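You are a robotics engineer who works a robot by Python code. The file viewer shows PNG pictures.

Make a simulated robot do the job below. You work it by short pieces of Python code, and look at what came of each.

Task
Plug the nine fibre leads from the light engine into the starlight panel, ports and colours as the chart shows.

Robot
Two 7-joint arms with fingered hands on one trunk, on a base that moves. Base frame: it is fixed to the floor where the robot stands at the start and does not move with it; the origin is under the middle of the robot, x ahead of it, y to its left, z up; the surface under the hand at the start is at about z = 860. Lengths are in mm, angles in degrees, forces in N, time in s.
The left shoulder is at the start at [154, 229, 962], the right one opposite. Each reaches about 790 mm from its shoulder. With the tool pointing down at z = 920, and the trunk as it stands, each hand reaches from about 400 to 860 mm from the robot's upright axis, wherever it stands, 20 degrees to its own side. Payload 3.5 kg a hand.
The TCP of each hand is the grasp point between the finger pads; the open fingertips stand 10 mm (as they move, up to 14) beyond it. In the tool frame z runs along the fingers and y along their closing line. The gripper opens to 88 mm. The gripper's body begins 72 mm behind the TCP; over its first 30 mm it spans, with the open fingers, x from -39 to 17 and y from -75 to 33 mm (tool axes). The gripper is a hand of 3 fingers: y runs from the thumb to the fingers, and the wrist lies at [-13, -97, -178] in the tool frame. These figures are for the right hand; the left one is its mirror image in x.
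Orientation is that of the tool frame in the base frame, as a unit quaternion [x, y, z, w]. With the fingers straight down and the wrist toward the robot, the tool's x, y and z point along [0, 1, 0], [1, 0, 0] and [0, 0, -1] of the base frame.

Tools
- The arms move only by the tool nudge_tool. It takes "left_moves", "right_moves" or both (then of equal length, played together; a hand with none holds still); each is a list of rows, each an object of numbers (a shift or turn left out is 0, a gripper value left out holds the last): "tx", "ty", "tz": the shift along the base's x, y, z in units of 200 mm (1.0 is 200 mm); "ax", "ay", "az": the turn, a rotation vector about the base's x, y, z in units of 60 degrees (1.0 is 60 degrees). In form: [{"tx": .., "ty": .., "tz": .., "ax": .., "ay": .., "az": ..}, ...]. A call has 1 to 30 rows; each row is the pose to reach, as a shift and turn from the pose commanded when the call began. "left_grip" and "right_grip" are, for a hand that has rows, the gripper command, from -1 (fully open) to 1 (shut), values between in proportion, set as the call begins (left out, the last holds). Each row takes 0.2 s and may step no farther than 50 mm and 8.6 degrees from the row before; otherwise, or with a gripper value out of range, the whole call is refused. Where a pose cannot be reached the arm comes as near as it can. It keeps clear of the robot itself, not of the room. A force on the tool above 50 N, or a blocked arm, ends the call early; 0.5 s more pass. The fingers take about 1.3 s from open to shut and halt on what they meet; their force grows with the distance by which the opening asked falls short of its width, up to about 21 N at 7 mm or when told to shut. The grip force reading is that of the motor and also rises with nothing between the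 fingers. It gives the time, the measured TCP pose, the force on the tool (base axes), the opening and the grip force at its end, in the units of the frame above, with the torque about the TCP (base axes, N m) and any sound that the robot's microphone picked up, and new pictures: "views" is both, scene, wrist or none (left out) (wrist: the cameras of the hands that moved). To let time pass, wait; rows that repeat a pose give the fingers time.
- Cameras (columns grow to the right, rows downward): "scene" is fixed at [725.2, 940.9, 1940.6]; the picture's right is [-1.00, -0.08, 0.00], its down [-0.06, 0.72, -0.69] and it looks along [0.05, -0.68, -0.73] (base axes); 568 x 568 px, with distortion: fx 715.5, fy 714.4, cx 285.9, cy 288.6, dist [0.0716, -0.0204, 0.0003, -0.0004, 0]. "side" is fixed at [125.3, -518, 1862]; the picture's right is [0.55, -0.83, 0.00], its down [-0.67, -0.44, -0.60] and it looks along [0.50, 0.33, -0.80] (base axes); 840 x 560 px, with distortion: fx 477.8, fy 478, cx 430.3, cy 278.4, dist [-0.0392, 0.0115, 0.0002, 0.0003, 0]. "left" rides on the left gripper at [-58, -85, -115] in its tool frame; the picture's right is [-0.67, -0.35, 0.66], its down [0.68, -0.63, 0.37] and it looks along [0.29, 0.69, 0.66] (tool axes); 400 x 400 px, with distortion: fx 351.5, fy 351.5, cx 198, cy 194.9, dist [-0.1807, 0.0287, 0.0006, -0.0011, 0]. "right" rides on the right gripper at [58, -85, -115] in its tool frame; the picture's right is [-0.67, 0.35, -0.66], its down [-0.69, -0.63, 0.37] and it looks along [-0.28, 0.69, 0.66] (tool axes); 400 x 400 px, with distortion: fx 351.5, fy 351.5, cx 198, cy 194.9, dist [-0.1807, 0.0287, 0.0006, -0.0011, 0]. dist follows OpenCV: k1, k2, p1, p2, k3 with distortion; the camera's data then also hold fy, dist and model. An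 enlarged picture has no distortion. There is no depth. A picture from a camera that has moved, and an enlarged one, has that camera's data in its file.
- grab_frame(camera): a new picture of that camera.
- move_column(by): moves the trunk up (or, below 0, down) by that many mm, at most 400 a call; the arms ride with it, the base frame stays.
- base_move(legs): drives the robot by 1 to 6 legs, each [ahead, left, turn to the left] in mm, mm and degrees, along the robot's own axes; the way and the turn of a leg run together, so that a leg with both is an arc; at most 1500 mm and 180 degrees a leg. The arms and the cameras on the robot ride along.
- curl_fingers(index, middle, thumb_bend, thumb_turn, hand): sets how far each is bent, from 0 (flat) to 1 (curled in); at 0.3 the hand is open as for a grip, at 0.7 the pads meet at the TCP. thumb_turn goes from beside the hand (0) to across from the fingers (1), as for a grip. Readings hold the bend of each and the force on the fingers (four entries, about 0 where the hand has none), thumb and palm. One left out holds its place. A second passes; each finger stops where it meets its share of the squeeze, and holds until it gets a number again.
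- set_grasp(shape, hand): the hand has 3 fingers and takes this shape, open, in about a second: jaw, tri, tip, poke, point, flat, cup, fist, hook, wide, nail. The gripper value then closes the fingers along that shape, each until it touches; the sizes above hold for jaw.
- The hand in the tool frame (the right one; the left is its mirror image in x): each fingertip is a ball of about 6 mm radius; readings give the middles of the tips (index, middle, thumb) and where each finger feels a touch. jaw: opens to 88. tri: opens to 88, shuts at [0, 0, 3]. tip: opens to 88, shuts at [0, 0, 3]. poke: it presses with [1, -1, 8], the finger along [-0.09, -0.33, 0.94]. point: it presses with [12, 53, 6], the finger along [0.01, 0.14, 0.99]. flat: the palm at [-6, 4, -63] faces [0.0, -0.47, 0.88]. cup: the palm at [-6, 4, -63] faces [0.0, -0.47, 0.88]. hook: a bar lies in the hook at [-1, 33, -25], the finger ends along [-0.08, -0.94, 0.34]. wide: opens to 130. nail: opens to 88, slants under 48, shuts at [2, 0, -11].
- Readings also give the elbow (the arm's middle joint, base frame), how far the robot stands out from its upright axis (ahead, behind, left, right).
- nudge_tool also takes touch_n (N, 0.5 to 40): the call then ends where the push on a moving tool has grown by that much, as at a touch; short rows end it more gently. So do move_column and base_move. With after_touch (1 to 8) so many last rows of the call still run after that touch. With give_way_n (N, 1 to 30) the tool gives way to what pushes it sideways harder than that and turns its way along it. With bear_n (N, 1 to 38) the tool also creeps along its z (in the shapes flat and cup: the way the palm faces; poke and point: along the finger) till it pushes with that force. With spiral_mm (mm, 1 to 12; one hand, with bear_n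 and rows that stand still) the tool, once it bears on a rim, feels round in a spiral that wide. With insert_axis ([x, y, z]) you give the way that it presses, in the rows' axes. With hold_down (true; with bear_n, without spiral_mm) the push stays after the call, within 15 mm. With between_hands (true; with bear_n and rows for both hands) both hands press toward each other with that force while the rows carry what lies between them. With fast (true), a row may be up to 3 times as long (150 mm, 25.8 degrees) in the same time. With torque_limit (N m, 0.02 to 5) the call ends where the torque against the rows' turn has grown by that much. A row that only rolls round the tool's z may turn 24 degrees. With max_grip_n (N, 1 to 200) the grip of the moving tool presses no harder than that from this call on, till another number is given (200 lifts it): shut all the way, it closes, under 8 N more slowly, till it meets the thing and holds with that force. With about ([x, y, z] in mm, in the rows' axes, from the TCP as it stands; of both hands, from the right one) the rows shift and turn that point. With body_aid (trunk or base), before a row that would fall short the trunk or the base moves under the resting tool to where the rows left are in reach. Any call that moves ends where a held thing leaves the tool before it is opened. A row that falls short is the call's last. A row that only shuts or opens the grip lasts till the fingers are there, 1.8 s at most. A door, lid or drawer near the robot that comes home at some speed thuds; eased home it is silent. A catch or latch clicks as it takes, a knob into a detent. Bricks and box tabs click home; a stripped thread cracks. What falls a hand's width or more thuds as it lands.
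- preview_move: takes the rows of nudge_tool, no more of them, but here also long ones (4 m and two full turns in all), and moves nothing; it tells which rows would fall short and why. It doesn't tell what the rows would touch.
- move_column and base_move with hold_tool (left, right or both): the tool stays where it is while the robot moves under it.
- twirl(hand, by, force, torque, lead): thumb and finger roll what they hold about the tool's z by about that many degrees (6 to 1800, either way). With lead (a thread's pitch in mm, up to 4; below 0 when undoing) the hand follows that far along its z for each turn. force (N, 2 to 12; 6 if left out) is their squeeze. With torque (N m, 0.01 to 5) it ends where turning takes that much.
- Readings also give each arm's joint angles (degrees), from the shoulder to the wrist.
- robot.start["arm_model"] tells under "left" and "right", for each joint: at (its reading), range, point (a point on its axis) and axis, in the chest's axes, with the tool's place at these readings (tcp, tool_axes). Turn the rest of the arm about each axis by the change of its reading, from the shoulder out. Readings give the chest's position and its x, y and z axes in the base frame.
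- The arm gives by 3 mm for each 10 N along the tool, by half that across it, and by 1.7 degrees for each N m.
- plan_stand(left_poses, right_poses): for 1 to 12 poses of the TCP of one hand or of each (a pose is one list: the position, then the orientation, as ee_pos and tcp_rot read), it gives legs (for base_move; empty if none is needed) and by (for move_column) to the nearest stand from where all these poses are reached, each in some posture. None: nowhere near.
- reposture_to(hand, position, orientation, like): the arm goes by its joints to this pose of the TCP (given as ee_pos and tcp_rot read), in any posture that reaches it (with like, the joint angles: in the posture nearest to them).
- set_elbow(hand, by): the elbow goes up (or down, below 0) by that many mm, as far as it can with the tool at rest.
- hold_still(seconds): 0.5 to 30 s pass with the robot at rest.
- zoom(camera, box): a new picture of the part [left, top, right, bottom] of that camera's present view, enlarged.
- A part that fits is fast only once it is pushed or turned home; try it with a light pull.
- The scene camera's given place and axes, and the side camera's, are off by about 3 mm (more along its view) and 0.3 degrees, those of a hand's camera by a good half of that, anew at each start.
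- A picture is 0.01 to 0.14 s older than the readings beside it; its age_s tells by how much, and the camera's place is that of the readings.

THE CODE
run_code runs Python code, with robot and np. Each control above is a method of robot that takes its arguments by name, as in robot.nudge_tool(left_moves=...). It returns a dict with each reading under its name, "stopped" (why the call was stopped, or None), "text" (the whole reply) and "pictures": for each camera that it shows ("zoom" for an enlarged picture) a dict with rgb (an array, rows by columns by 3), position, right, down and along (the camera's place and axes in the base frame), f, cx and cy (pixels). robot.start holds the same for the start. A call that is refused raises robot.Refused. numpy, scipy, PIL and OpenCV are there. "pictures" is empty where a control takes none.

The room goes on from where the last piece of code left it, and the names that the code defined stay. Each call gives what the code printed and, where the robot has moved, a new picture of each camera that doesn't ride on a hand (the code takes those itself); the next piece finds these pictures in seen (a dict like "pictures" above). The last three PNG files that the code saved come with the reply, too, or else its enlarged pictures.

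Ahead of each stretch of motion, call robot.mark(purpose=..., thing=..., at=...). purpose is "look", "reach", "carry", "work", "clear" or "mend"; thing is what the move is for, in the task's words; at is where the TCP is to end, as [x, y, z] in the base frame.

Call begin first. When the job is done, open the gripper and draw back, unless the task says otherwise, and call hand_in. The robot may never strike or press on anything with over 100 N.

Request:
begin()

```text
The code runs in /workdir/runs/start0.
time: 0.0
left_ee_pos: [504.7, 150.2, 1120.8]
left_tcp_rot: [0.707, 0.708, -0.001, -0.001]
left_ft_force: [-0.1, -0.7, -0.1]
left_torque: [-0.04, 0.02, -0.02]
left_grip_width: 87.4
left_grip_force: 0.0
left_shape: jaw
left_bend: [0.3, 0.3, 0.3, 0.97]
left_finger forces: [0.0, 0.1, 0.0, 0.1, 0.0, 0.1]
left_fingertips: [[-4.5, 49.2, 2.2], [8.1, 50.3, 3.3], [-0.6, -50.3, 1.1]]
left_joint angles: [154.9, 71.8, -71.8, 98.8, 147.7, -130.5, 109.5]
left_elbow: [320.6, 395.8, 1147.4]
right_ee_pos: [407.1, -158.1, 1144.3]
right_tcp_rot: [0.707, 0.707, -0.002, -0.001]
right_ft_force: [0.0, -0.3, 0.3]
right_torque: [0.02, 0.0, 0.0]
right_grip_width: 87.7
right_grip_force: 0.2
right_shape: jaw
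right_bend: [0.3, 0.3, 0.3, 0.97]
right_finger forces: [0.0, 0.0, 0.0, 0.0, 0.0, 0.0]
right_fingertips: [[6.3, 49.6, 2.0], [-8.7, 49.7, 3.1], [-0.4, -49.5, 0.8]]
right_joint angles: [166.2, 76.5, -70.7, 107.1, -123.7, 142.8, -165.6]
right_elbow: [279.9, -413.0, 1166.9]
trunk travel left (down, up): [-50.0, 405.0]
robot x, y, heading: [0.9, -0.6, 0.2]
stands out: [569.0, 247.0, 462.0, 480.0]
chest position: [99.7, 0.8, 945.8]
chest axes: [[0.9081, 0.0, -0.4187], [0.0, 1.0, 0.0001], [0.4187, -0.0001, 0.9081]]
at 0 s; pictures: scene, side
```

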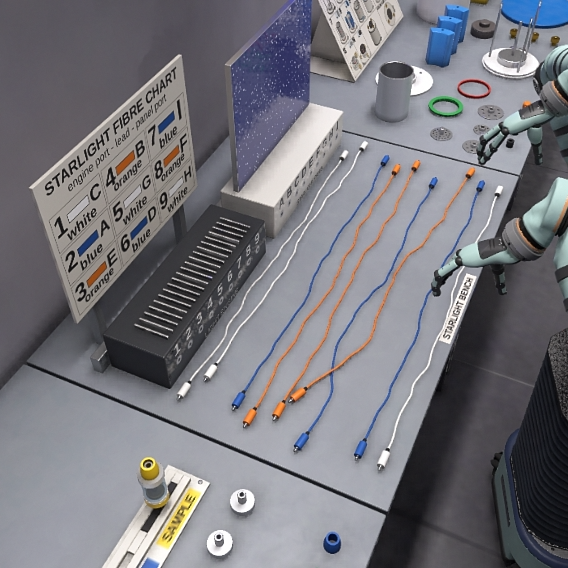

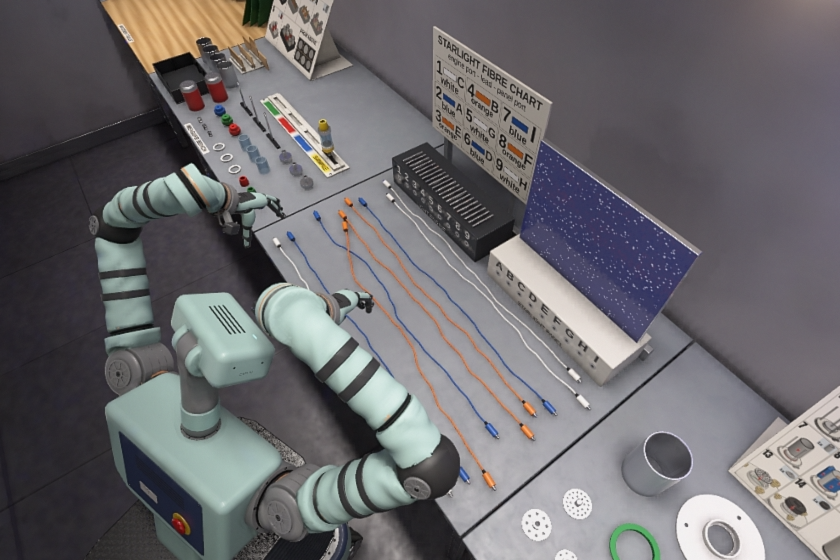

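```python
import os, json
print(robot.start.keys())
for k,v in robot.start['pictures'].items():
    print(k,{a:b for a,b in v.items() if a!='rgb'})
print(robot.start['arm_model'])
r=robot.zoom(camera='scene', box=[20,40,220,340])
print(r['text'])
r=robot.zoom(camera='side', box=[420,20,560,210])
r=robot.zoom(camera='side', box=[380,130,530,280])
print(os.listdir('.'))
```

```text
dict_keys(['stopped', 'text', 'time', 'left_ee_pos', 'left_tcp_rot', 'left_ft_force', 'left_torque', 'left_grip_width', 'left_grip_force', 'left_shape', 'left_bend', 'left_finger forces', 'left_fingertips', 'left_joint angles', 'left_elbow', 'right_ee_pos', 'right_tcp_rot', 'right_ft_force', 'right_torque', 'right_grip_width', 'right_grip_force', 'right_shape', 'right_bend', 'right_finger forces', 'right_fingertips', 'right_joint angles', 'right_elbow', 'trunk travel left (down, up)', 'robot x, y, heading', 'stands out', 'chest position', 'chest axes', 'pictures', 'arm_model'])
scene {'position': array([ 725.2,  940.9, 1940.6]), 'right': array([-0.997 , -0.0778,  0.    ]), 'down': array([-0.0566,  0.7246, -0.6869]), 'along': array([ 0.0534, -0.6848, -0.7268]), 'f': 715.5, 'cx': 285.9, 'cy': 288.6, 'fy': 714.4, 'dist': array([ 0.0716, -0.0204,  0.0003, -0.0004,  0.    ]), 'model': 'radial', 'age_s': 0.064}
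right {'position': array([ 322.9, -100.8, 1260.5]), 'right': array([ 0.3487, -0.6719,  0.6534]), 'down': array([-0.6304, -0.6841, -0.3669]), 'along': array([ 0.6935, -0.2839, -0.6621]), 'f': 351.5, 'cx': 198.0, 'cy': 194.9, 'fy': 351.5, 'dist': array([-0.1807,  0.0287,  0.0006, -0.0011,  0.    ]), 'model': 'radial', 'age_s': 0.044}
left {'position': array([ 420.2,   93.8, 1236.3]), 'right': array([-0.3472, -0.6702, -0.6559]), 'down': array([-0.6314,  0.6842, -0.3649]), 'along': array([ 0.6934,  0.2874, -0.6607]), 'f': 351.5, 'cx': 198.0, 'cy': 194.9, 'fy': 351.5, 'dist': array([-0.1807,  0.0287,  0.0006, -0.0011,  0.    ]), 'model': 'radial', 'age_s': 0.022}
side {'position': array([ 125.3, -518. , 1862. ]), 'right': array([ 0.5537, -0.8327,  0.    ]), 'down': array([-0.6654, -0.4424, -0.6013]), 'along': array([ 0.5007,  0.3329, -0.799 ]), 'f': 477.8, 'cx': 430.3, 'cy': 278.4, 'fy': 478.0, 'dist': array([-0.0392,  0.0115,  0.0002,  0.0003,  0.    ]), 'model': 'radial', 'age_s': 0.089}
{'left': {'at': [154.92, 71.76, -71.78, 98.84, 147.65, -130.51, 109.53], 'range': [[-66.0, 170.0], [-23.0, 147.0], [-147.0, 147.0], [2.0, 144.0], [-164.0, 164.0], [-164.0, 164.0], [-172.0, 172.0]], 'point': [[35.4, 173.1, -0.2], [43.6, 229.3, 36.1], [65.5, 285.6, 103.3], [117.8, 394.7, 278.3], [125.3, 330.4, 349.2], [126.2, 163.5, 448.7], [174.7, 163.5, 422.9]], 'axis': [[0.0013, -0.9554, -0.2955], [-0.9075, -0.1252, 0.4009], [-0.2424, -0.6233, -0.7435], [0.9693, -0.1224, -0.2134], [-0.0043, 0.8589, -0.5121], [-0.8252, 0.2888, -0.4855], [-0.8827, 0.0, 0.47]], 'slides': [False, False, False, False, False, False, False], 'tcp': [289.1, 150.7, 328.4], 'tool_axes': [[-0.0004, 1.0, -0.0008], [0.9066, 0.0007, 0.4221], [0.4221, -0.0006, -0.9066]]}, 'right': {'at': [166.22, 76.47, -70.72, 107.11, -123.7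, 142.83, -165.63], 'range': [[-66.0, 170.0], [-23.0, 147.0], [-147.0, 147.0], [2.0, 144.0], [-164.0, 164.0], [-164.0, 164.0], [-172.0, 172.0]], 'point': [[35.4, -172.9, -0.1], [39.9, -228.7, 37.4], [50.6, -289.7, 103.2], [71.8, -411.2, 276.6], [59.3, -342.9, 342.8], [28.3, -171.1, 428.3], [76.9, -171.1, 402.4]], 'axis': [[-0.0014, -0.9553, 0.2956], [0.9723, -0.0704, -0.2231], [0.1183, -0.6747, 0.7286], [-0.9844, -0.1761, -0.0033], [-0.1595, 0.8836, 0.4402], [0.3394, 0.8391, -0.4251], [0.8823, 0.0008, -0.4708]], 'slides': [False, False, False, False, False, False, False], 'tcp': [191.1, -158.3, 307.9], 'tool_axes': [[-0.0008, 1.0, 0.0], [0.9069, 0.0007, 0.4213], [0.4213, 0.0004, -0.9069]]}}
1.90 times; it has an f, cx and cy of its own
['now.json', '.link', '.new', '.mark', '.shown', 'printed.txt', 'pics']
at 0 s; pictures: 002_zoom.png, 003_zoom.png, 004_zoom.png
```

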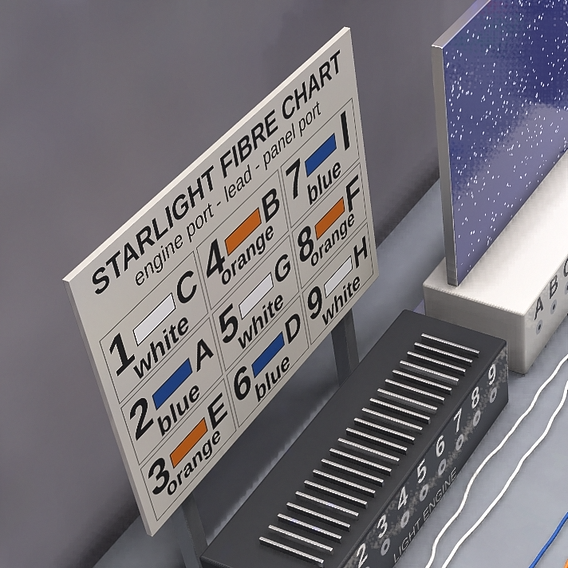

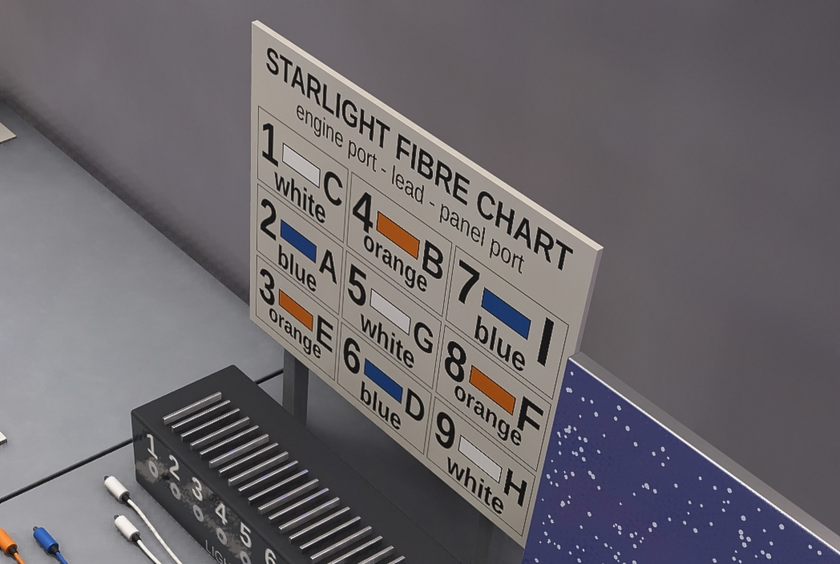

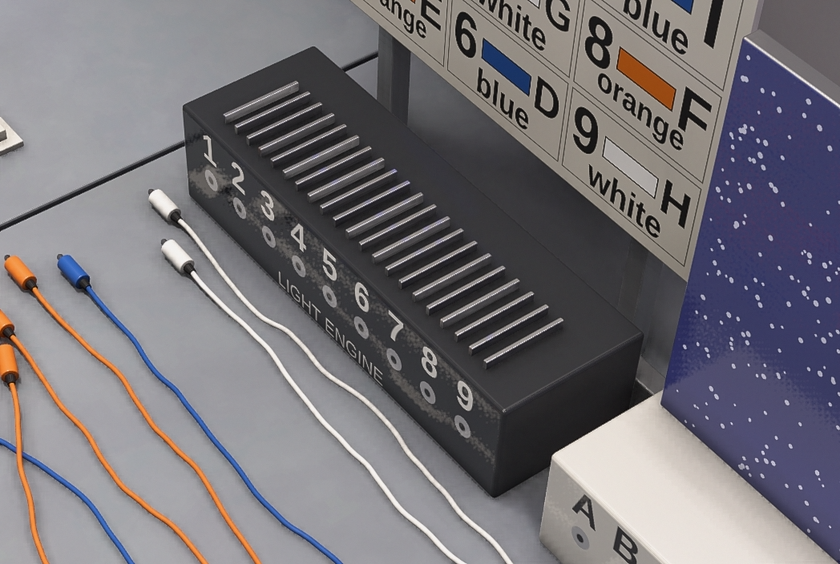

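```python
import cv2
from PIL import Image
Z={}
def zoom(cam,box,name):
    r=robot.zoom(camera=cam, box=box)
    p=r['pictures']['zoom']; Z[name]=p
    Image.fromarray(p['rgb']).save(name+'.png')
    print(name,p['rgb'].shape,{a:b for a,b in p.items() if a!='rgb'})
    return p
zoom('side',[470,220,660,390],'sd_panel')
zoom('scene',[160,230,280,400],'sc_eng')
zoom('scene',[255,110,375,230],'sc_panel')
print(os.listdir('pics'))
```

```text
sd_panel (564, 840, 3) {'position': array([ 125.3, -518. , 1862. ]), 'right': array([ 0.5537, -0.8327,  0.    ]), 'down': array([-0.6654, -0.4424, -0.6013]), 'along': array([ 0.5007,  0.3329, -0.799 ]), 'f': 1571.6, 'cx': -27.0, 'cy': 193.6, 'age_s': 0.089}
sc_eng (568, 568, 3) {'position': array([ 725.2,  940.9, 1940.6]), 'right': array([-0.997 , -0.0778,  0.    ]), 'down': array([-0.0566,  0.7246, -0.6869]), 'along': array([ 0.0534, -0.6848, -0.7268]), 'f': 2390.1, 'cx': 503.4, 'cy': 195.9, 'age_s': 0.064}
sc_panel (568, 568, 3) {'position': array([ 725.2,  940.9, 1940.6]), 'right': array([-0.997 , -0.0778,  0.    ]), 'down': array([-0.0566,  0.7246, -0.6869]), 'along': array([ 0.0534, -0.6848, -0.7268]), 'f': 3388.9, 'cx': 146.3, 'cy': 844.5, 'age_s': 0.064}
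['001_scene.png', '007_zoom.json', '004_zoom.png', '000_scene.png', '003_zoom.json', '005_zoom.png', '000_left.json', '000_left.png', '002_zoom.json', '000_scene.json', '007_zoom.png', '001_side.png', '001_side.json', '000_right.png', '006_zoom.json', '006_zoom.png', '004_zoom.json', '000_side.json', '003_zoom.png', '002_zoom.png', '005_zoom.json', '001_scene.json', '000_right.json', '000_side.png']
at 0 s; pictures: sd_panel.png, sc_eng.png, sc_panel.png
```

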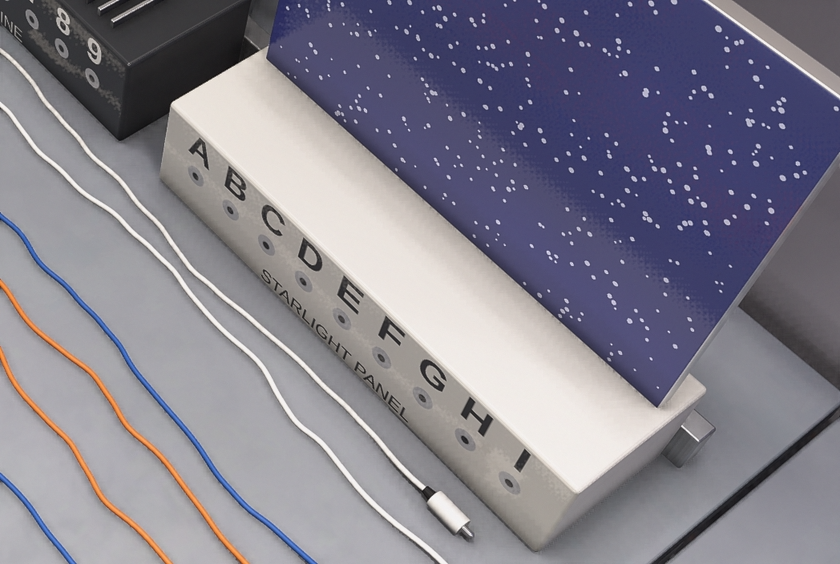

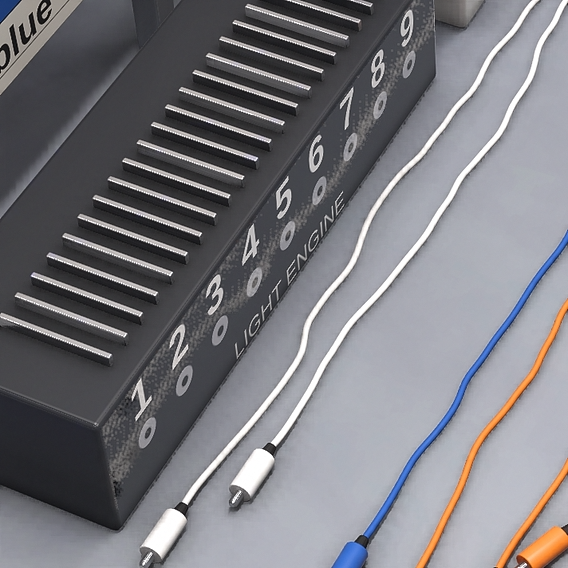

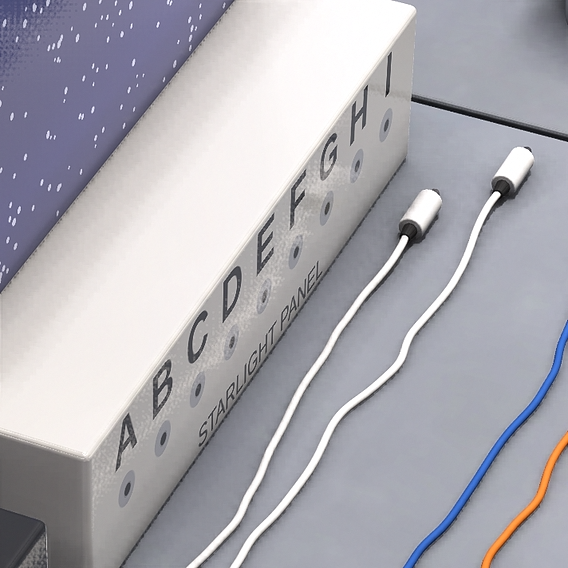

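```python
zoom('scene',[165,350,265,440],'sc_pl1')
zoom('scene',[260,380,400,480],'sc_pl2')
Image.fromarray(np.hstack([robot.start['pictures']['left']['rgb'],robot.start['pictures']['right']['rgb']])).resize((1600,800),Image.LANCZOS).save('hands.png')
```

```text
sc_pl1 (568, 568, 3) {'position': array([ 725.2,  940.9, 1940.6]), 'right': array([-0.997 , -0.0778,  0.    ]), 'down': array([-0.0566,  0.7246, -0.6869]), 'along': array([ 0.0534, -0.6848, -0.7268]), 'f': 4074.4, 'cx': 686.4, 'cy': -321.1, 'age_s': 0.064}
sc_pl2 (568, 568, 3) {'position': array([ 725.2,  940.9, 1940.6]), 'right': array([-0.997 , -0.0778,  0.    ]), 'down': array([-0.0566,  0.7246, -0.6869]), 'along': array([ 0.0534, -0.6848, -0.7268]), 'f': 2910.9, 'cx': 105.0, 'cy': -289.7, 'age_s': 0.064}
at 0 s; pictures: sc_pl1.png, sc_pl2.png, hands.png
```

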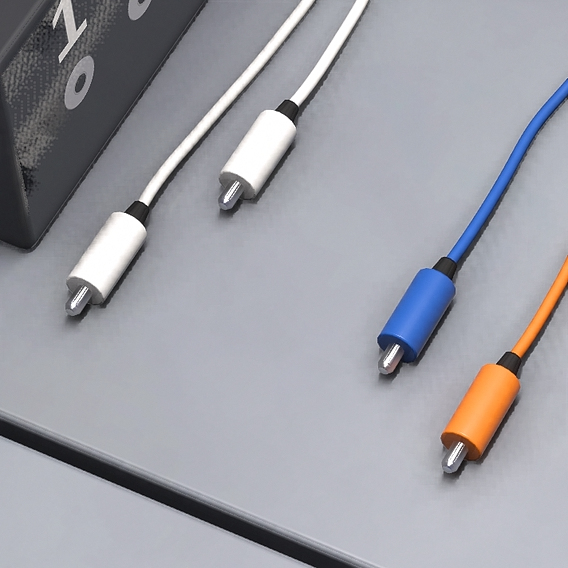

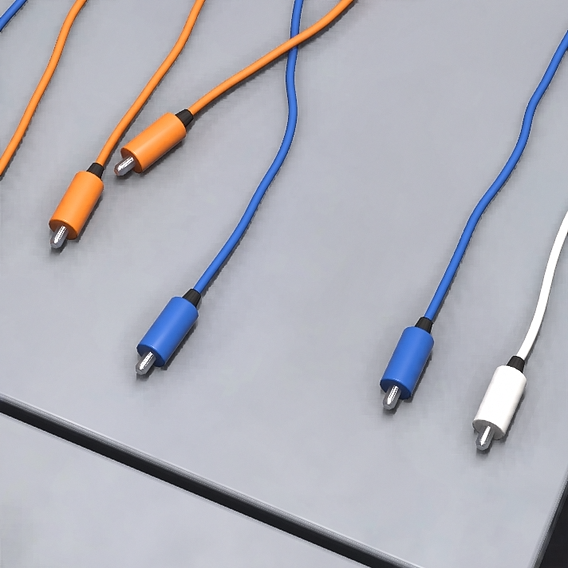

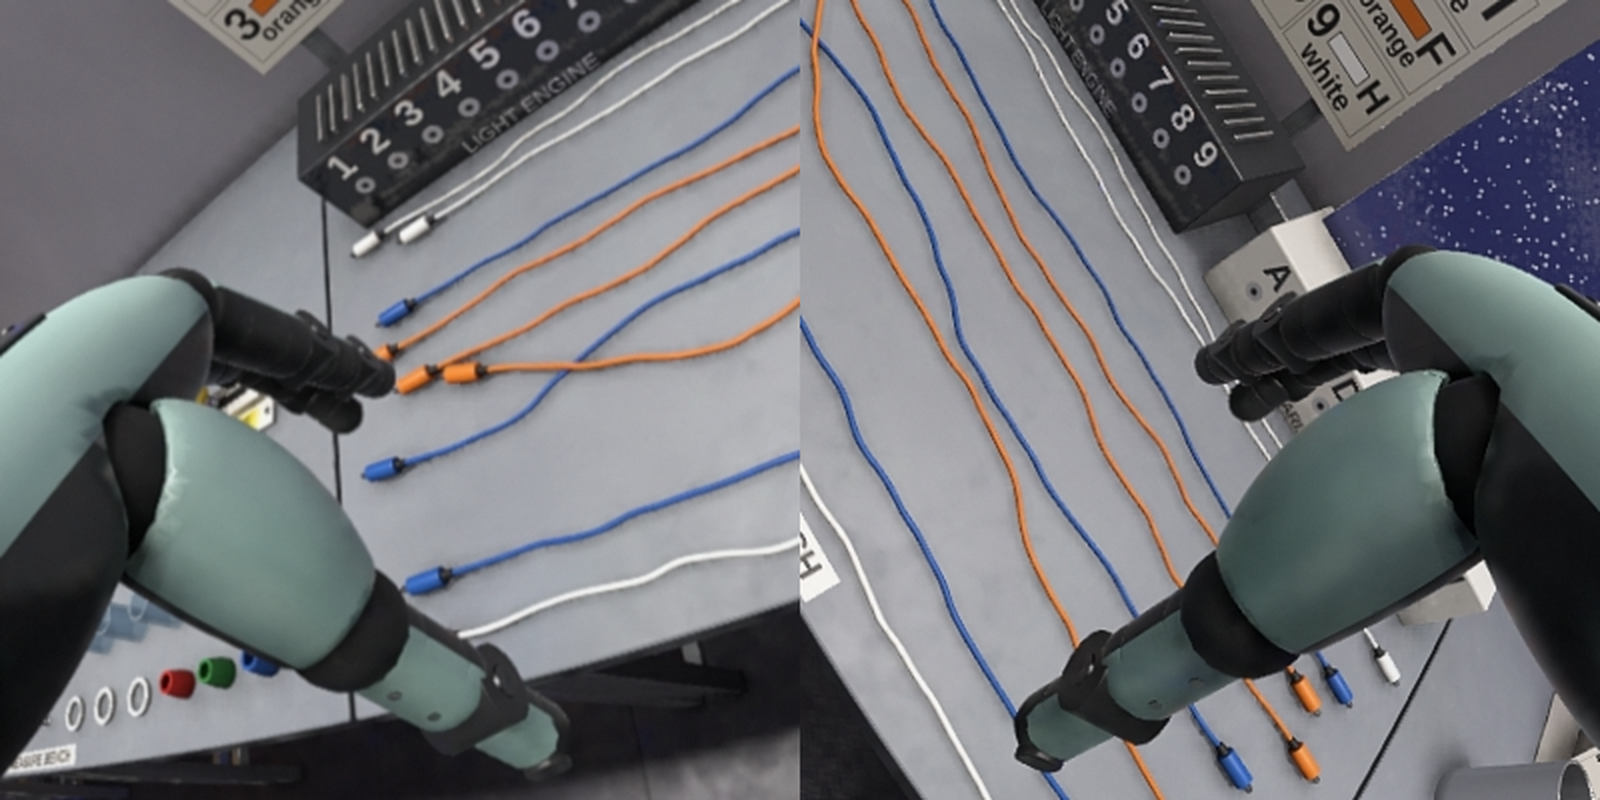

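```python
from scipy.spatial.transform import Rotation as Rot
from scipy.optimize import least_squares
np.set_printoptions(precision=2,suppress=True,linewidth=150)
def camR(p):
    R=np.array([p['right'],p['down'],p['along']],float)
    u,s,vt=np.linalg.svd(R); return u@vt
def ray(p,uv):
    K=np.array([[p['f'],0,p['cx']],[0,p.get('fy',p['f']),p['cy']],[0,0,1]])
    d=np.array(p.get('dist',np.zeros(5)),float)
    n=cv2.undistortPointsIter(np.array([[uv]],float),K,d,None,None,(3,50,1e-9))[0,0]
    v=camR(p).T@np.array([n[0],n[1],1]); return np.array(p['position'],float),v/np.linalg.norm(v)
def proj(p,X):
    X=np.atleast_2d(np.array(X,float))
    K=np.array([[p['f'],0,p['cx']],[0,p.get('fy',p['f']),p['cy']],[0,0,1]])
    d=np.array(p.get('dist',np.zeros(5)),float)
    Xc=(X-p['position'])@camR(p).T
    return cv2.projectPoints(Xc,np.zeros(3),np.zeros(3),K,d)[0][:,0,:]
def onz(p,uv,z):
    o,v=ray(p,uv); return o+v*(z-o[2])/v[2]
def tri(*obs):
    A=np.zeros((3,3));b=np.zeros(3);L=[]
    for p,uv in obs:
        o,v=ray(p,uv);M=np.eye(3)-np.outer(v,v);A+=M;b+=M@o;L.append((o,M))
    X=np.linalg.solve(A,b); return X,[round(float(np.linalg.norm(M@(X-o))),1) for o,M in L]
zoom('side',[385,160,485,250],'sd_eng')
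sc_e=[(147,432),(184,380),(220,330),(254,282),(287,235),(319,190),(350,146),(380,105),(409,64)]
sc_p=[(127,489),(163,439),(198,390),(231,343),(264,297),(295,253),(327,209),(357,168),(387,127)]
sd_p=[(195,176),(230,210),(266,245),(303,281),(342,319),(381,357),(423,398),(465,440),(509,483)]
for a,b in zip(sc_p,sd_p): print(tri((Z['sc_panel'],a),(Z['sd_panel'],b)))
```

```text
sd_eng (564, 840, 3) {'position': array([ 125.3, -518. , 1862. ]), 'right': array([ 0.55, -0.83,  0.  ]), 'down': array([-0.67, -0.44, -0.6 ]), 'along': array([ 0.5 ,  0.33, -0.8 ]), 'f': 2984.6, 'cx': 390.3, 'cy': 741.5, 'age_s': 0.089}
(array([ 827.73, -253.86,  912.18]), [0.5, 0.5])
(array([ 813.87, -291.23,  912.09]), [0.6, 0.6])
(array([ 799.9 , -328.53,  912.34]), [0.6, 0.6])
(array([ 786.3 , -365.59,  912.33]), [0.5, 0.5])
(array([ 772.34, -403.32,  912.18]), [0.6, 0.6])
(array([ 758.75, -439.86,  912.41]), [0.5, 0.5])
(array([ 744.41, -477.79,  912.57]), [0.7, 0.7])
(array([ 730.42, -514.74,  912.18]), [0.6, 0.6])
(array([ 716.19, -551.7 ,  912.68]), [0.7, 0.7])
at 0 s; pictures: sd_eng.png
```

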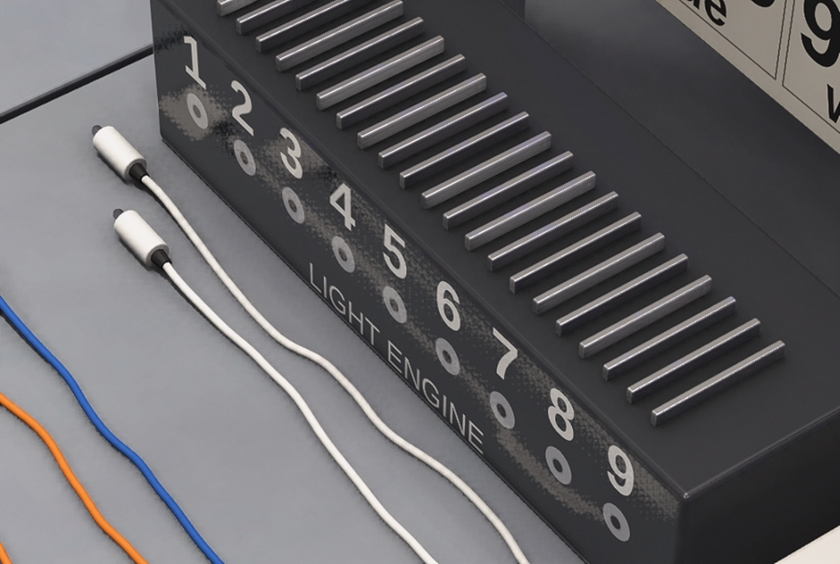

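```python
sd_e=[(196,111),(244,157),(293,204),(343,254),(394,303),(447,356),(501,410),(558,465),(616,522)]
PE=[];PP=[]
for a,b in zip(sc_e,sd_e):
    t=tri((Z['sc_eng'],a),(Z['sd_eng'],b));print(t);PE.append(t[0])
for a,b in zip(sc_p,sd_p): PP.append(tri((Z['sc_panel'],a),(Z['sd_panel'],b))[0])
PE=np.array(PE);PP=np.array(PP)
for P in (PE,PP):
    d=P[-1]-P[0];print(d,np.linalg.norm(d)/8,np.degrees(np.arctan2(d[1],d[0])))
zoom('side',[265,170,405,265],'sd_plL')
zoom('side',[470,355,610,450],'sd_plR1')
zoom('side',[420,410,560,505],'sd_plR2')
```

```text
(array([980.21, 161.54, 911.83]), [0.7, 0.7])
(array([966.48, 124.12, 911.85]), [0.8, 0.8])
(array([952.57,  86.82, 912.06]), [1.1, 1.1])
(array([938.78,  49.46, 911.59]), [0.9, 0.9])
(array([924.88,  12.44, 912.32]), [0.9, 0.9])
(array([910.89, -25.08, 912.03]), [0.7, 0.7])
(array([896.72, -62.47, 912.28]), [0.4, 0.4])
(array([883.02, -99.75, 911.84]), [0.7, 0.7])
(array([ 868.97, -137.21,  912.06]), [0.6, 0.6])
[-111.24 -298.75    0.23] 39.84882971217571 -110.42348566784828
[-111.54 -297.84    0.51] 39.75494799369456 -110.53162226798796
sd_plL (564, 840, 3) {'position': array([ 125.3, -518. , 1862. ]), 'right': array([ 0.55, -0.83,  0.  ]), 'down': array([-0.67, -0.44, -0.6 ]), 'along': array([ 0.5 ,  0.33, -0.8 ]), 'f': 2817.1, 'cx': 985.2, 'cy': 643.0, 'age_s': 0.089}
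sd_plR1 (564, 840, 3) {'position': array([ 125.3, -518. , 1862. ]), 'right': array([ 0.55, -0.83,  0.  ]), 'down': array([-0.67, -0.44, -0.6 ]), 'along': array([ 0.5 ,  0.33, -0.8 ]), 'f': 2794.7, 'cx': -226.9, 'cy': -448.7, 'age_s': 0.089}
sd_plR2 (564, 840, 3) {'position': array([ 125.3, -518. , 1862. ]), 'right': array([ 0.55, -0.83,  0.  ]), 'down': array([-0.67, -0.44, -0.6 ]), 'along': array([ 0.5 ,  0.33, -0.8 ]), 'f': 2779.9, 'cx': 68.8, 'cy': -767.6, 'age_s': 0.089}
at 0 s; pictures: sd_plL.png, sd_plR1.png, sd_plR2.png
```

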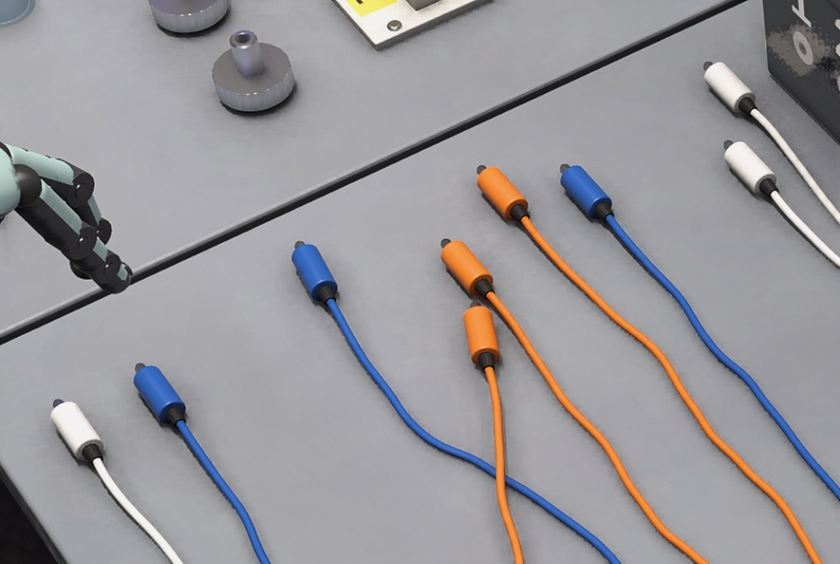

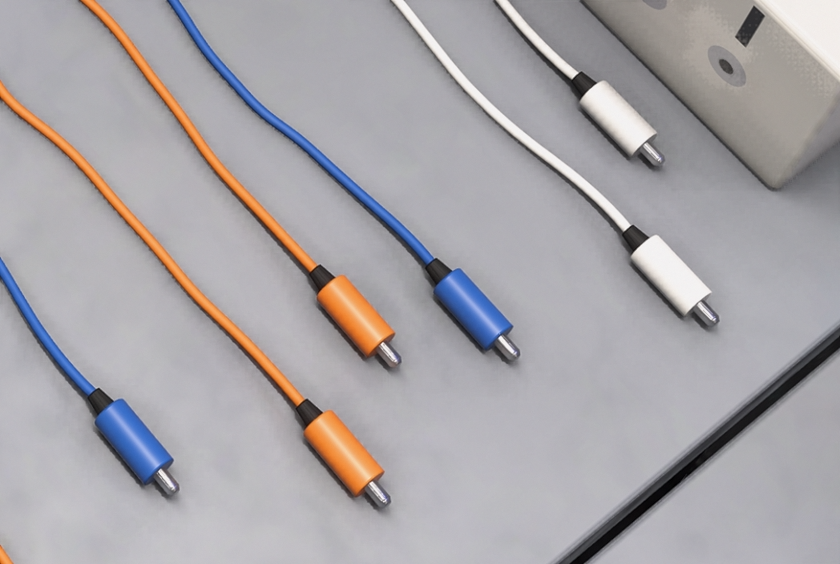

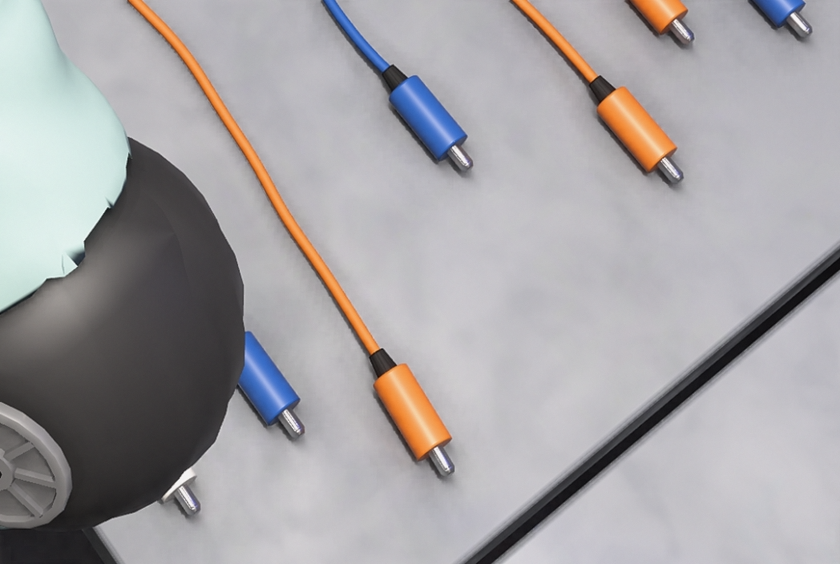

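```python
zoom('scene',[330,115,430,215],'sc_plR1')
zoom('scene',[415,140,515,240],'sc_plR2')
zoom('side',[240,120,700,540],'sd_all')
```

```text
sc_plR1 (568, 568, 3) {'position': array([ 725.2,  940.9, 1940.6]), 'right': array([-1.  , -0.08,  0.  ]), 'down': array([-0.06,  0.72, -0.69]), 'along': array([ 0.05, -0.68, -0.73]), 'f': 4074.4, 'cx': -250.1, 'cy': 986.1, 'age_s': 0.064}
sc_plR2 (568, 568, 3) {'position': array([ 725.2,  940.9, 1940.6]), 'right': array([-1.  , -0.08,  0.  ]), 'down': array([-0.06,  0.72, -0.69]), 'along': array([ 0.05, -0.68, -0.73]), 'f': 4074.4, 'cx': -729.6, 'cy': 843.2, 'age_s': 0.064}
sd_all (564, 840, 3) {'position': array([ 125.3, -518. , 1862. ]), 'right': array([ 0.55, -0.83,  0.  ]), 'down': array([-0.67, -0.44, -0.6 ]), 'along': array([ 0.5 ,  0.33, -0.8 ]), 'f': 630.6, 'cx': 366.0, 'cy': 212.1, 'age_s': 0.089}
at 0 s; pictures: sc_plR1.png, sc_plR2.png, sd_all.png
```

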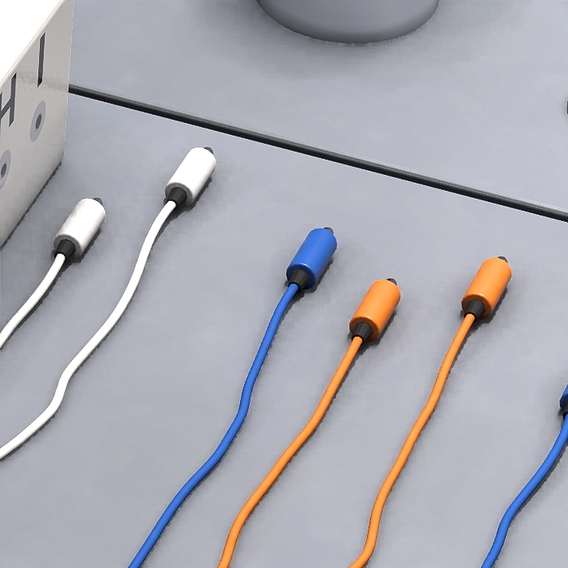

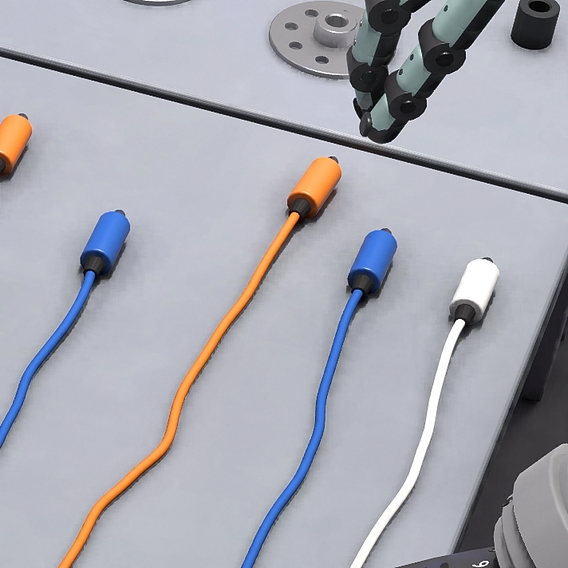

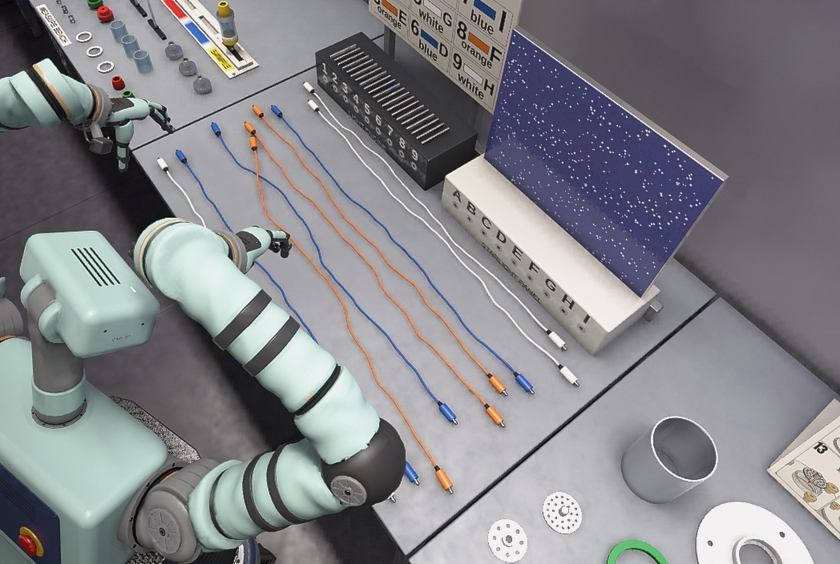

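```python
TH=np.radians(-20.48)
U=np.array([np.cos(TH),np.sin(TH),0]);V=np.array([-np.sin(TH),np.cos(TH),0]);W=np.array([0,0,1.])
B=np.array([U,V,W])   # bench coords = B@X
print(PE@B.T);print(PP@B.T)
# body centres
cl={'W1':(('sc_pl1',(106,257)),('sd_plL',(728,87))),'W2':(('sc_pl1',(258,153)),('sd_plL',(750,166))),
'B3':(('sc_pl1',(417,314)),('sd_plL',(585,191))),'O4':(('sc_pl1',(481,411)),('sd_plL',(501,192))),
'O5':(('sc_pl2',(77,204)),('sd_plL',(466,266))),'B6':(('sc_pl2',(167,331)),('sd_plL',(314,270))),
'O7':(('sc_pl2',(153,142)),('sd_plL',(481,335))),'B8':(('sc_pl2',(407,362)),('sd_plL',(159,395))),'W9':(('sc_pl2',(500,401)),('sd_plL',(77,431)))}
cr={'W1':(('sc_plR1',(79,227)),('sd_plR1',(618,118))),'W2':(('sc_plR1',(191,176)),('sd_plR1',(671,276))),
'B3':(('sc_plR1',(312,258)),('sd_plR1',(473,309))),'O4':(('sc_plR1',(375,310)),('sd_plR1',(356,316))),
'O5':(('sc_plR1',(487,287)),('sd_plR1',(343,452))),'B6':(('sc_plR2',(105,243)),('sd_plR1',(133,441))),
'O7':(('sc_plR2',(314,186)),('sd_plR2',(412,412))),'B8':(('sc_plR2',(372,261)),('sd_plR2',(262,378)))}
for d in (cl,cr):
  for k,(a,b) in d.items():
    X,e=tri((Z[a[0]],a[1]),(Z[b[0]],b[1]));print(k,X,B@X,e)
def ortho(p,z,ur=(380,980),vr=(-420,640),s=1.4):
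    vs=np.arange(vr[1],vr[0],-1/s);us=np.arange(ur[1],ur[0],-1/s)
    vv,uu=np.meshgrid(vs,us)
    X=uu[...,None]*U+vv[...,None]*V+z*W
    q=proj(p,X.reshape(-1,3)).reshape(*uu.shape,2).astype(np.float32)
    im=cv2.remap(p['rgb'],q[...,0],q[...,1],cv2.INTER_CUBIC)
    for v in range(int(np.ceil(vr[0]/100))*100,vr[1],100):
        x=int((vr[1]-v)*s);cv2.line(im,(x,0),(x,12),(255,255,0),1);cv2.putText(im,str(v),(x+2,22),0,.45,(255,255,0),1)
    for u in range(int(np.ceil(ur[0]/100))*100,ur[1],100):
        y=int((ur[1]-u)*s);cv2.line(im,(0,y),(12,y),(255,255,0),1);cv2.putText(im,str(u),(14,y+4),0,.45,(255,255,0),1)
    return im
zoom('scene',[150,130,520,500],'sc_all')
Image.fromarray(ortho(Z['sc_all'],863)).save('o1.png')
Image.fromarray(ortho(Z['sd_all'],863)).save('o2.png')
```

```text
[[861.74 494.29 911.83]
 [861.97 454.42 911.85]
 [861.98 414.62 912.06]
 [862.14 374.79 911.59]
 [862.07 335.25 912.32]
 [862.09 295.21 912.03]
 [861.9  255.22 912.28]
 [862.11 215.51 911.84]
 [862.05 175.5  912.06]]
[[ 864.23   51.79  912.18]
 [ 864.33   11.94  912.09]
 [ 864.29  -27.89  912.34]
 [ 864.51  -67.38  912.33]
 [ 864.64 -107.6   912.18]
 [ 864.69 -146.58  912.41]
 [ 864.53 -187.14  912.57]
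 [ 864.35 -226.65  912.18]
 [ 863.95 -266.25  912.68]]
W1 [968.22 202.17 874.74] [836.29 528.15 874.74] [0.7, 0.7]
W2 [926.63 157.78 875.11] [812.86 472.01 875.11] [1.2, 1.2]
B3 [867.33 215.93 874.74] [736.96 505.74 874.74] [1.0, 1.0]
O4 [843.31 250.14 875.04] [702.49 529.39 875.04] [1.0, 1.0]
O5 [793.72 231.35 875.33] [662.61 494.43 875.33] [1.2, 1.2]
B6 [750.77 291.32 875.24] [601.39 535.59 875.24] [1.1, 1.1]
O7 [762.85 196.12 874.81] [646.01 450.63 874.81] [1.0, 1.0]
B8 [650.   297.88 874.19] [504.69 506.47 874.19] [0.8, 0.8]
W9 [611.92 313.48 874.8 ] [463.56 507.77 874.8 ] [1.0, 1.0]
W1 [ 695.79 -527.12  876.49] [ 836.24 -250.35  876.49] [0.1, 0.1]
W2 [ 647.35 -568.84  876.49] [ 805.46 -306.4   876.49] [0.2, 0.2]
B3 [ 595.14 -513.29  876.21] [ 737.11 -272.62  876.21] [0.5, 0.5]
O4 [ 569.   -478.75  876.06] [ 700.54 -249.41  876.06] [0.5, 0.5]
O5 [ 520.83 -497.44  876.97] [ 661.95 -283.77  876.97] [0.5, 0.5]
B6 [ 483.25 -433.36  876.2 ] [ 604.33 -236.89  876.2 ] [0.6, 0.6]
O7 [ 392.7  -478.18  876.94] [ 535.19 -310.56  876.94] [0.6, 0.6]
B8 [ 373.82 -430.27  876.16] [ 500.74 -272.28  876.16] [1.1, 1.1]
sc_all (568, 568, 3) {'position': array([ 725.2,  940.9, 1940.6]), 'right': array([-1.  , -0.08,  0.  ]), 'down': array([-0.06,  0.72, -0.69]), 'along': array([ 0.05, -0.68, -0.73]), 'f': 1102.7, 'cx': 209.1, 'cy': 243.8, 'age_s': 0.064}
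at 0 s; pictures: sc_all.png, o1.png, o2.png
```

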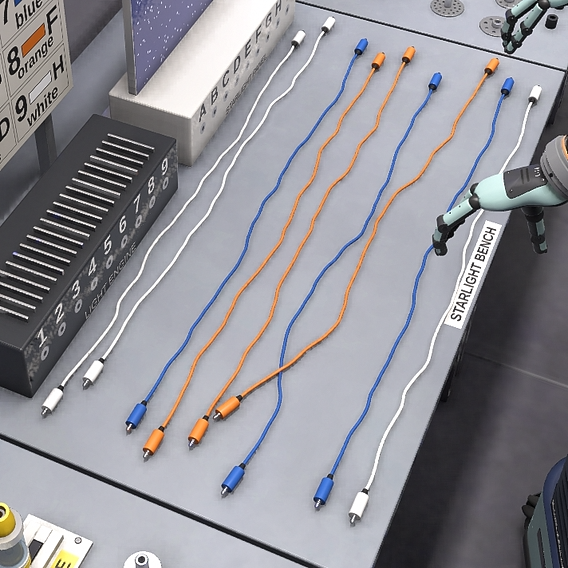

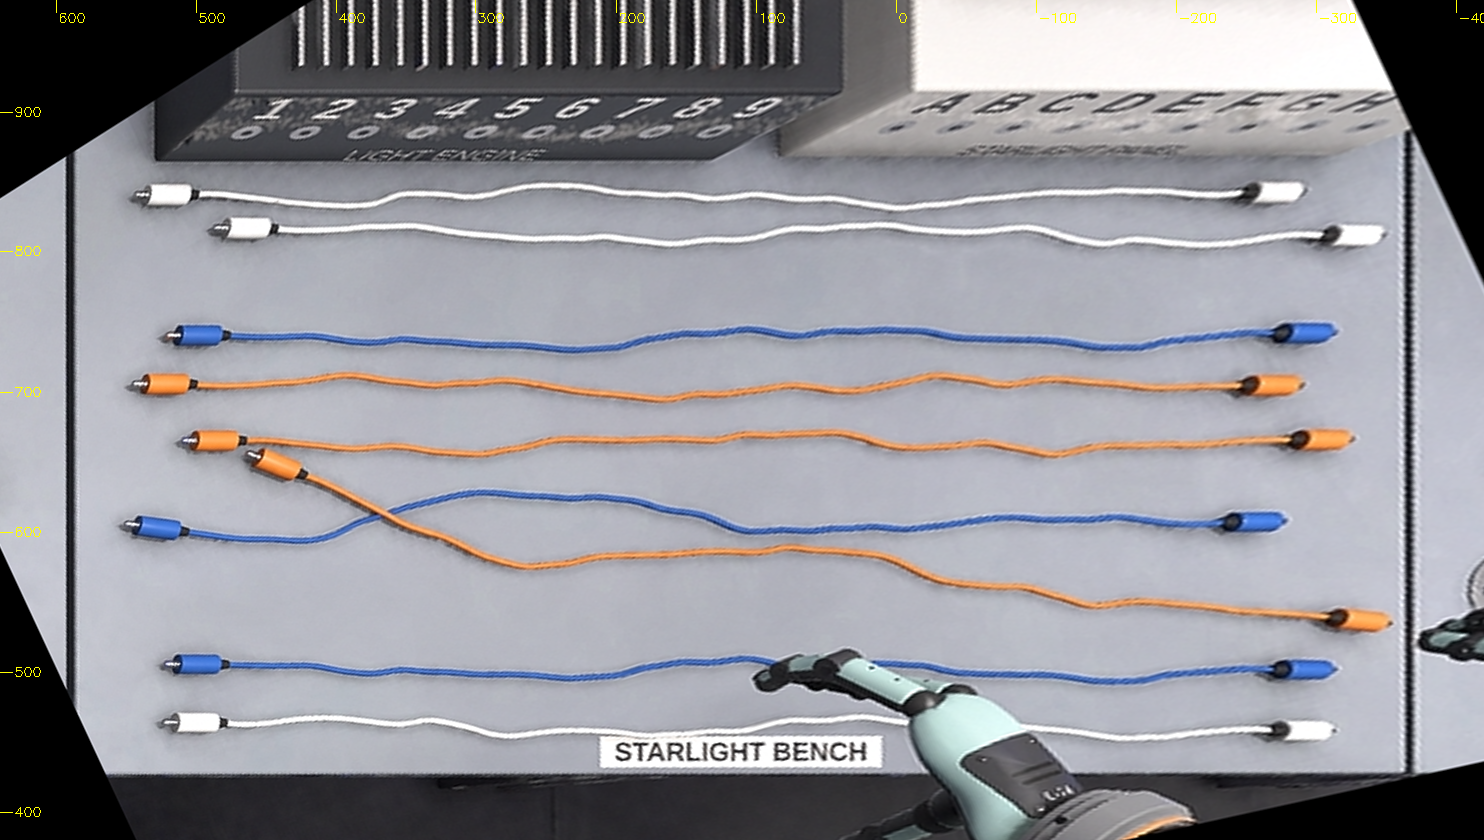

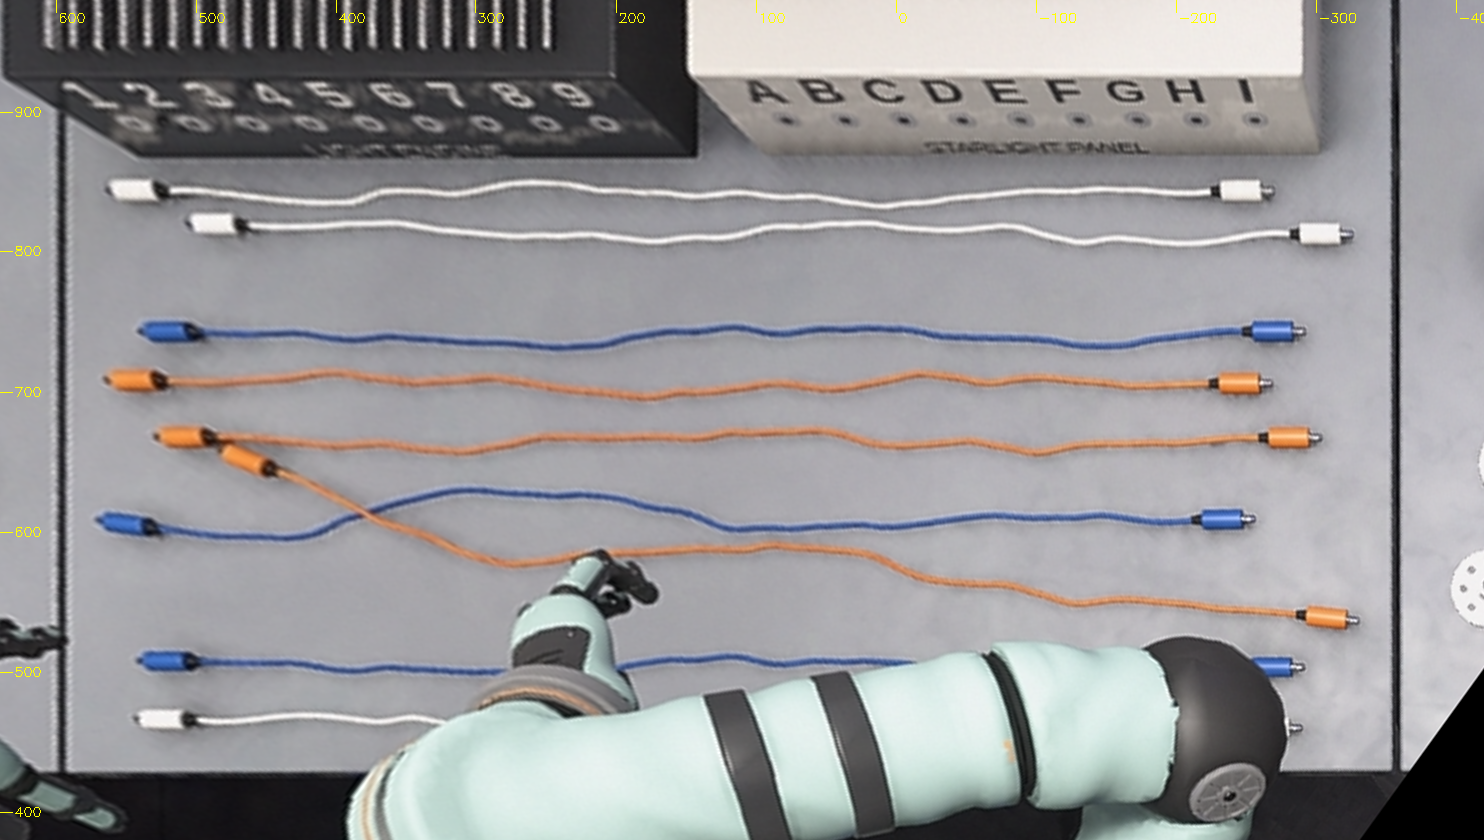

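```python
zoom('scene',[350,250,568,568],'sc_base')
zoom('side',[60,260,480,560],'sd_base')
def Rtool(yaw,tilt=0,roll=0,hand='left'):
    # yaw relative to bench, tool down, y along U at yaw 0
    R0=np.array([V,U,-W]).T
    s=1 if hand=='left' else -1
    return Rot.from_euler('z',yaw,degrees=True).as_matrix()@R0@Rot.from_euler('x',roll,degrees=True).as_matrix()@Rot.from_euler('y',s*tilt,degrees=True).as_matrix()
def pose(uvz,R): return list(map(float,B.T@np.array(uvz,float)))+list(map(float,Rot.from_matrix(R).as_quat()))
for tilt in (0,15):
    RL=Rtool(-90,tilt,0,'left');RR=Rtool(90,tilt,0,'right')
    print('z axis at insertion',B@RL[:,2],B@RR[:,2])
    L=[pose((842,494,912),RL),pose((842,175,912),RL),pose((836,525,875),Rtool(0,tilt,0,'left')),pose((463,505,875),Rtool(0,tilt,0,'left'))]
    Rr=[pose((842,-266,912),RR),pose((842,52,912),RR),pose((805,-303,875),Rtool(0,tilt,0,'right')),pose((460,-270,875),Rtool(0,tilt,0,'right'))]
    print(robot.plan_stand(left_poses=L,right_poses=Rr)['text'])
    print(robot.plan_stand(left_poses=L[:3],right_poses=Rr[:3])['text'])
```

```text
sc_base (568, 568, 3) {'position': array([ 725.2,  940.9, 1940.6]), 'right': array([-1.  , -0.08,  0.  ]), 'down': array([-0.06,  0.72, -0.69]), 'along': array([ 0.05, -0.68, -0.73]), 'f': 1288.3, 'cx': 50.6, 'cy': 69.5, 'age_s': 0.064}
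sd_base (564, 840, 3) {'position': array([ 125.3, -518. , 1862. ]), 'right': array([ 0.55, -0.83,  0.  ]), 'down': array([-0.67, -0.44, -0.6 ]), 'along': array([ 0.5 ,  0.33, -0.8 ]), 'f': 874.4, 'cx': 722.6, 'cy': 34.4, 'age_s': 0.089}
z axis at insertion [ 0.  0. -1.] [ 0.  0. -1.]
legs: None
by: None
legs: [[375.0, 0.0, 0.0], [0.0, 0.0, -15.0]]
by: 100.0
z axis at insertion [ 0.26  0.   -0.97] [ 0.26 -0.   -0.97]
legs: None
by: None
legs: [[375.0, 0.0, 0.0], [0.0, 0.0, -15.0]]
by: 100.0
at 0 s; pictures: scene, side, sc_base.png, sd_base.png
```

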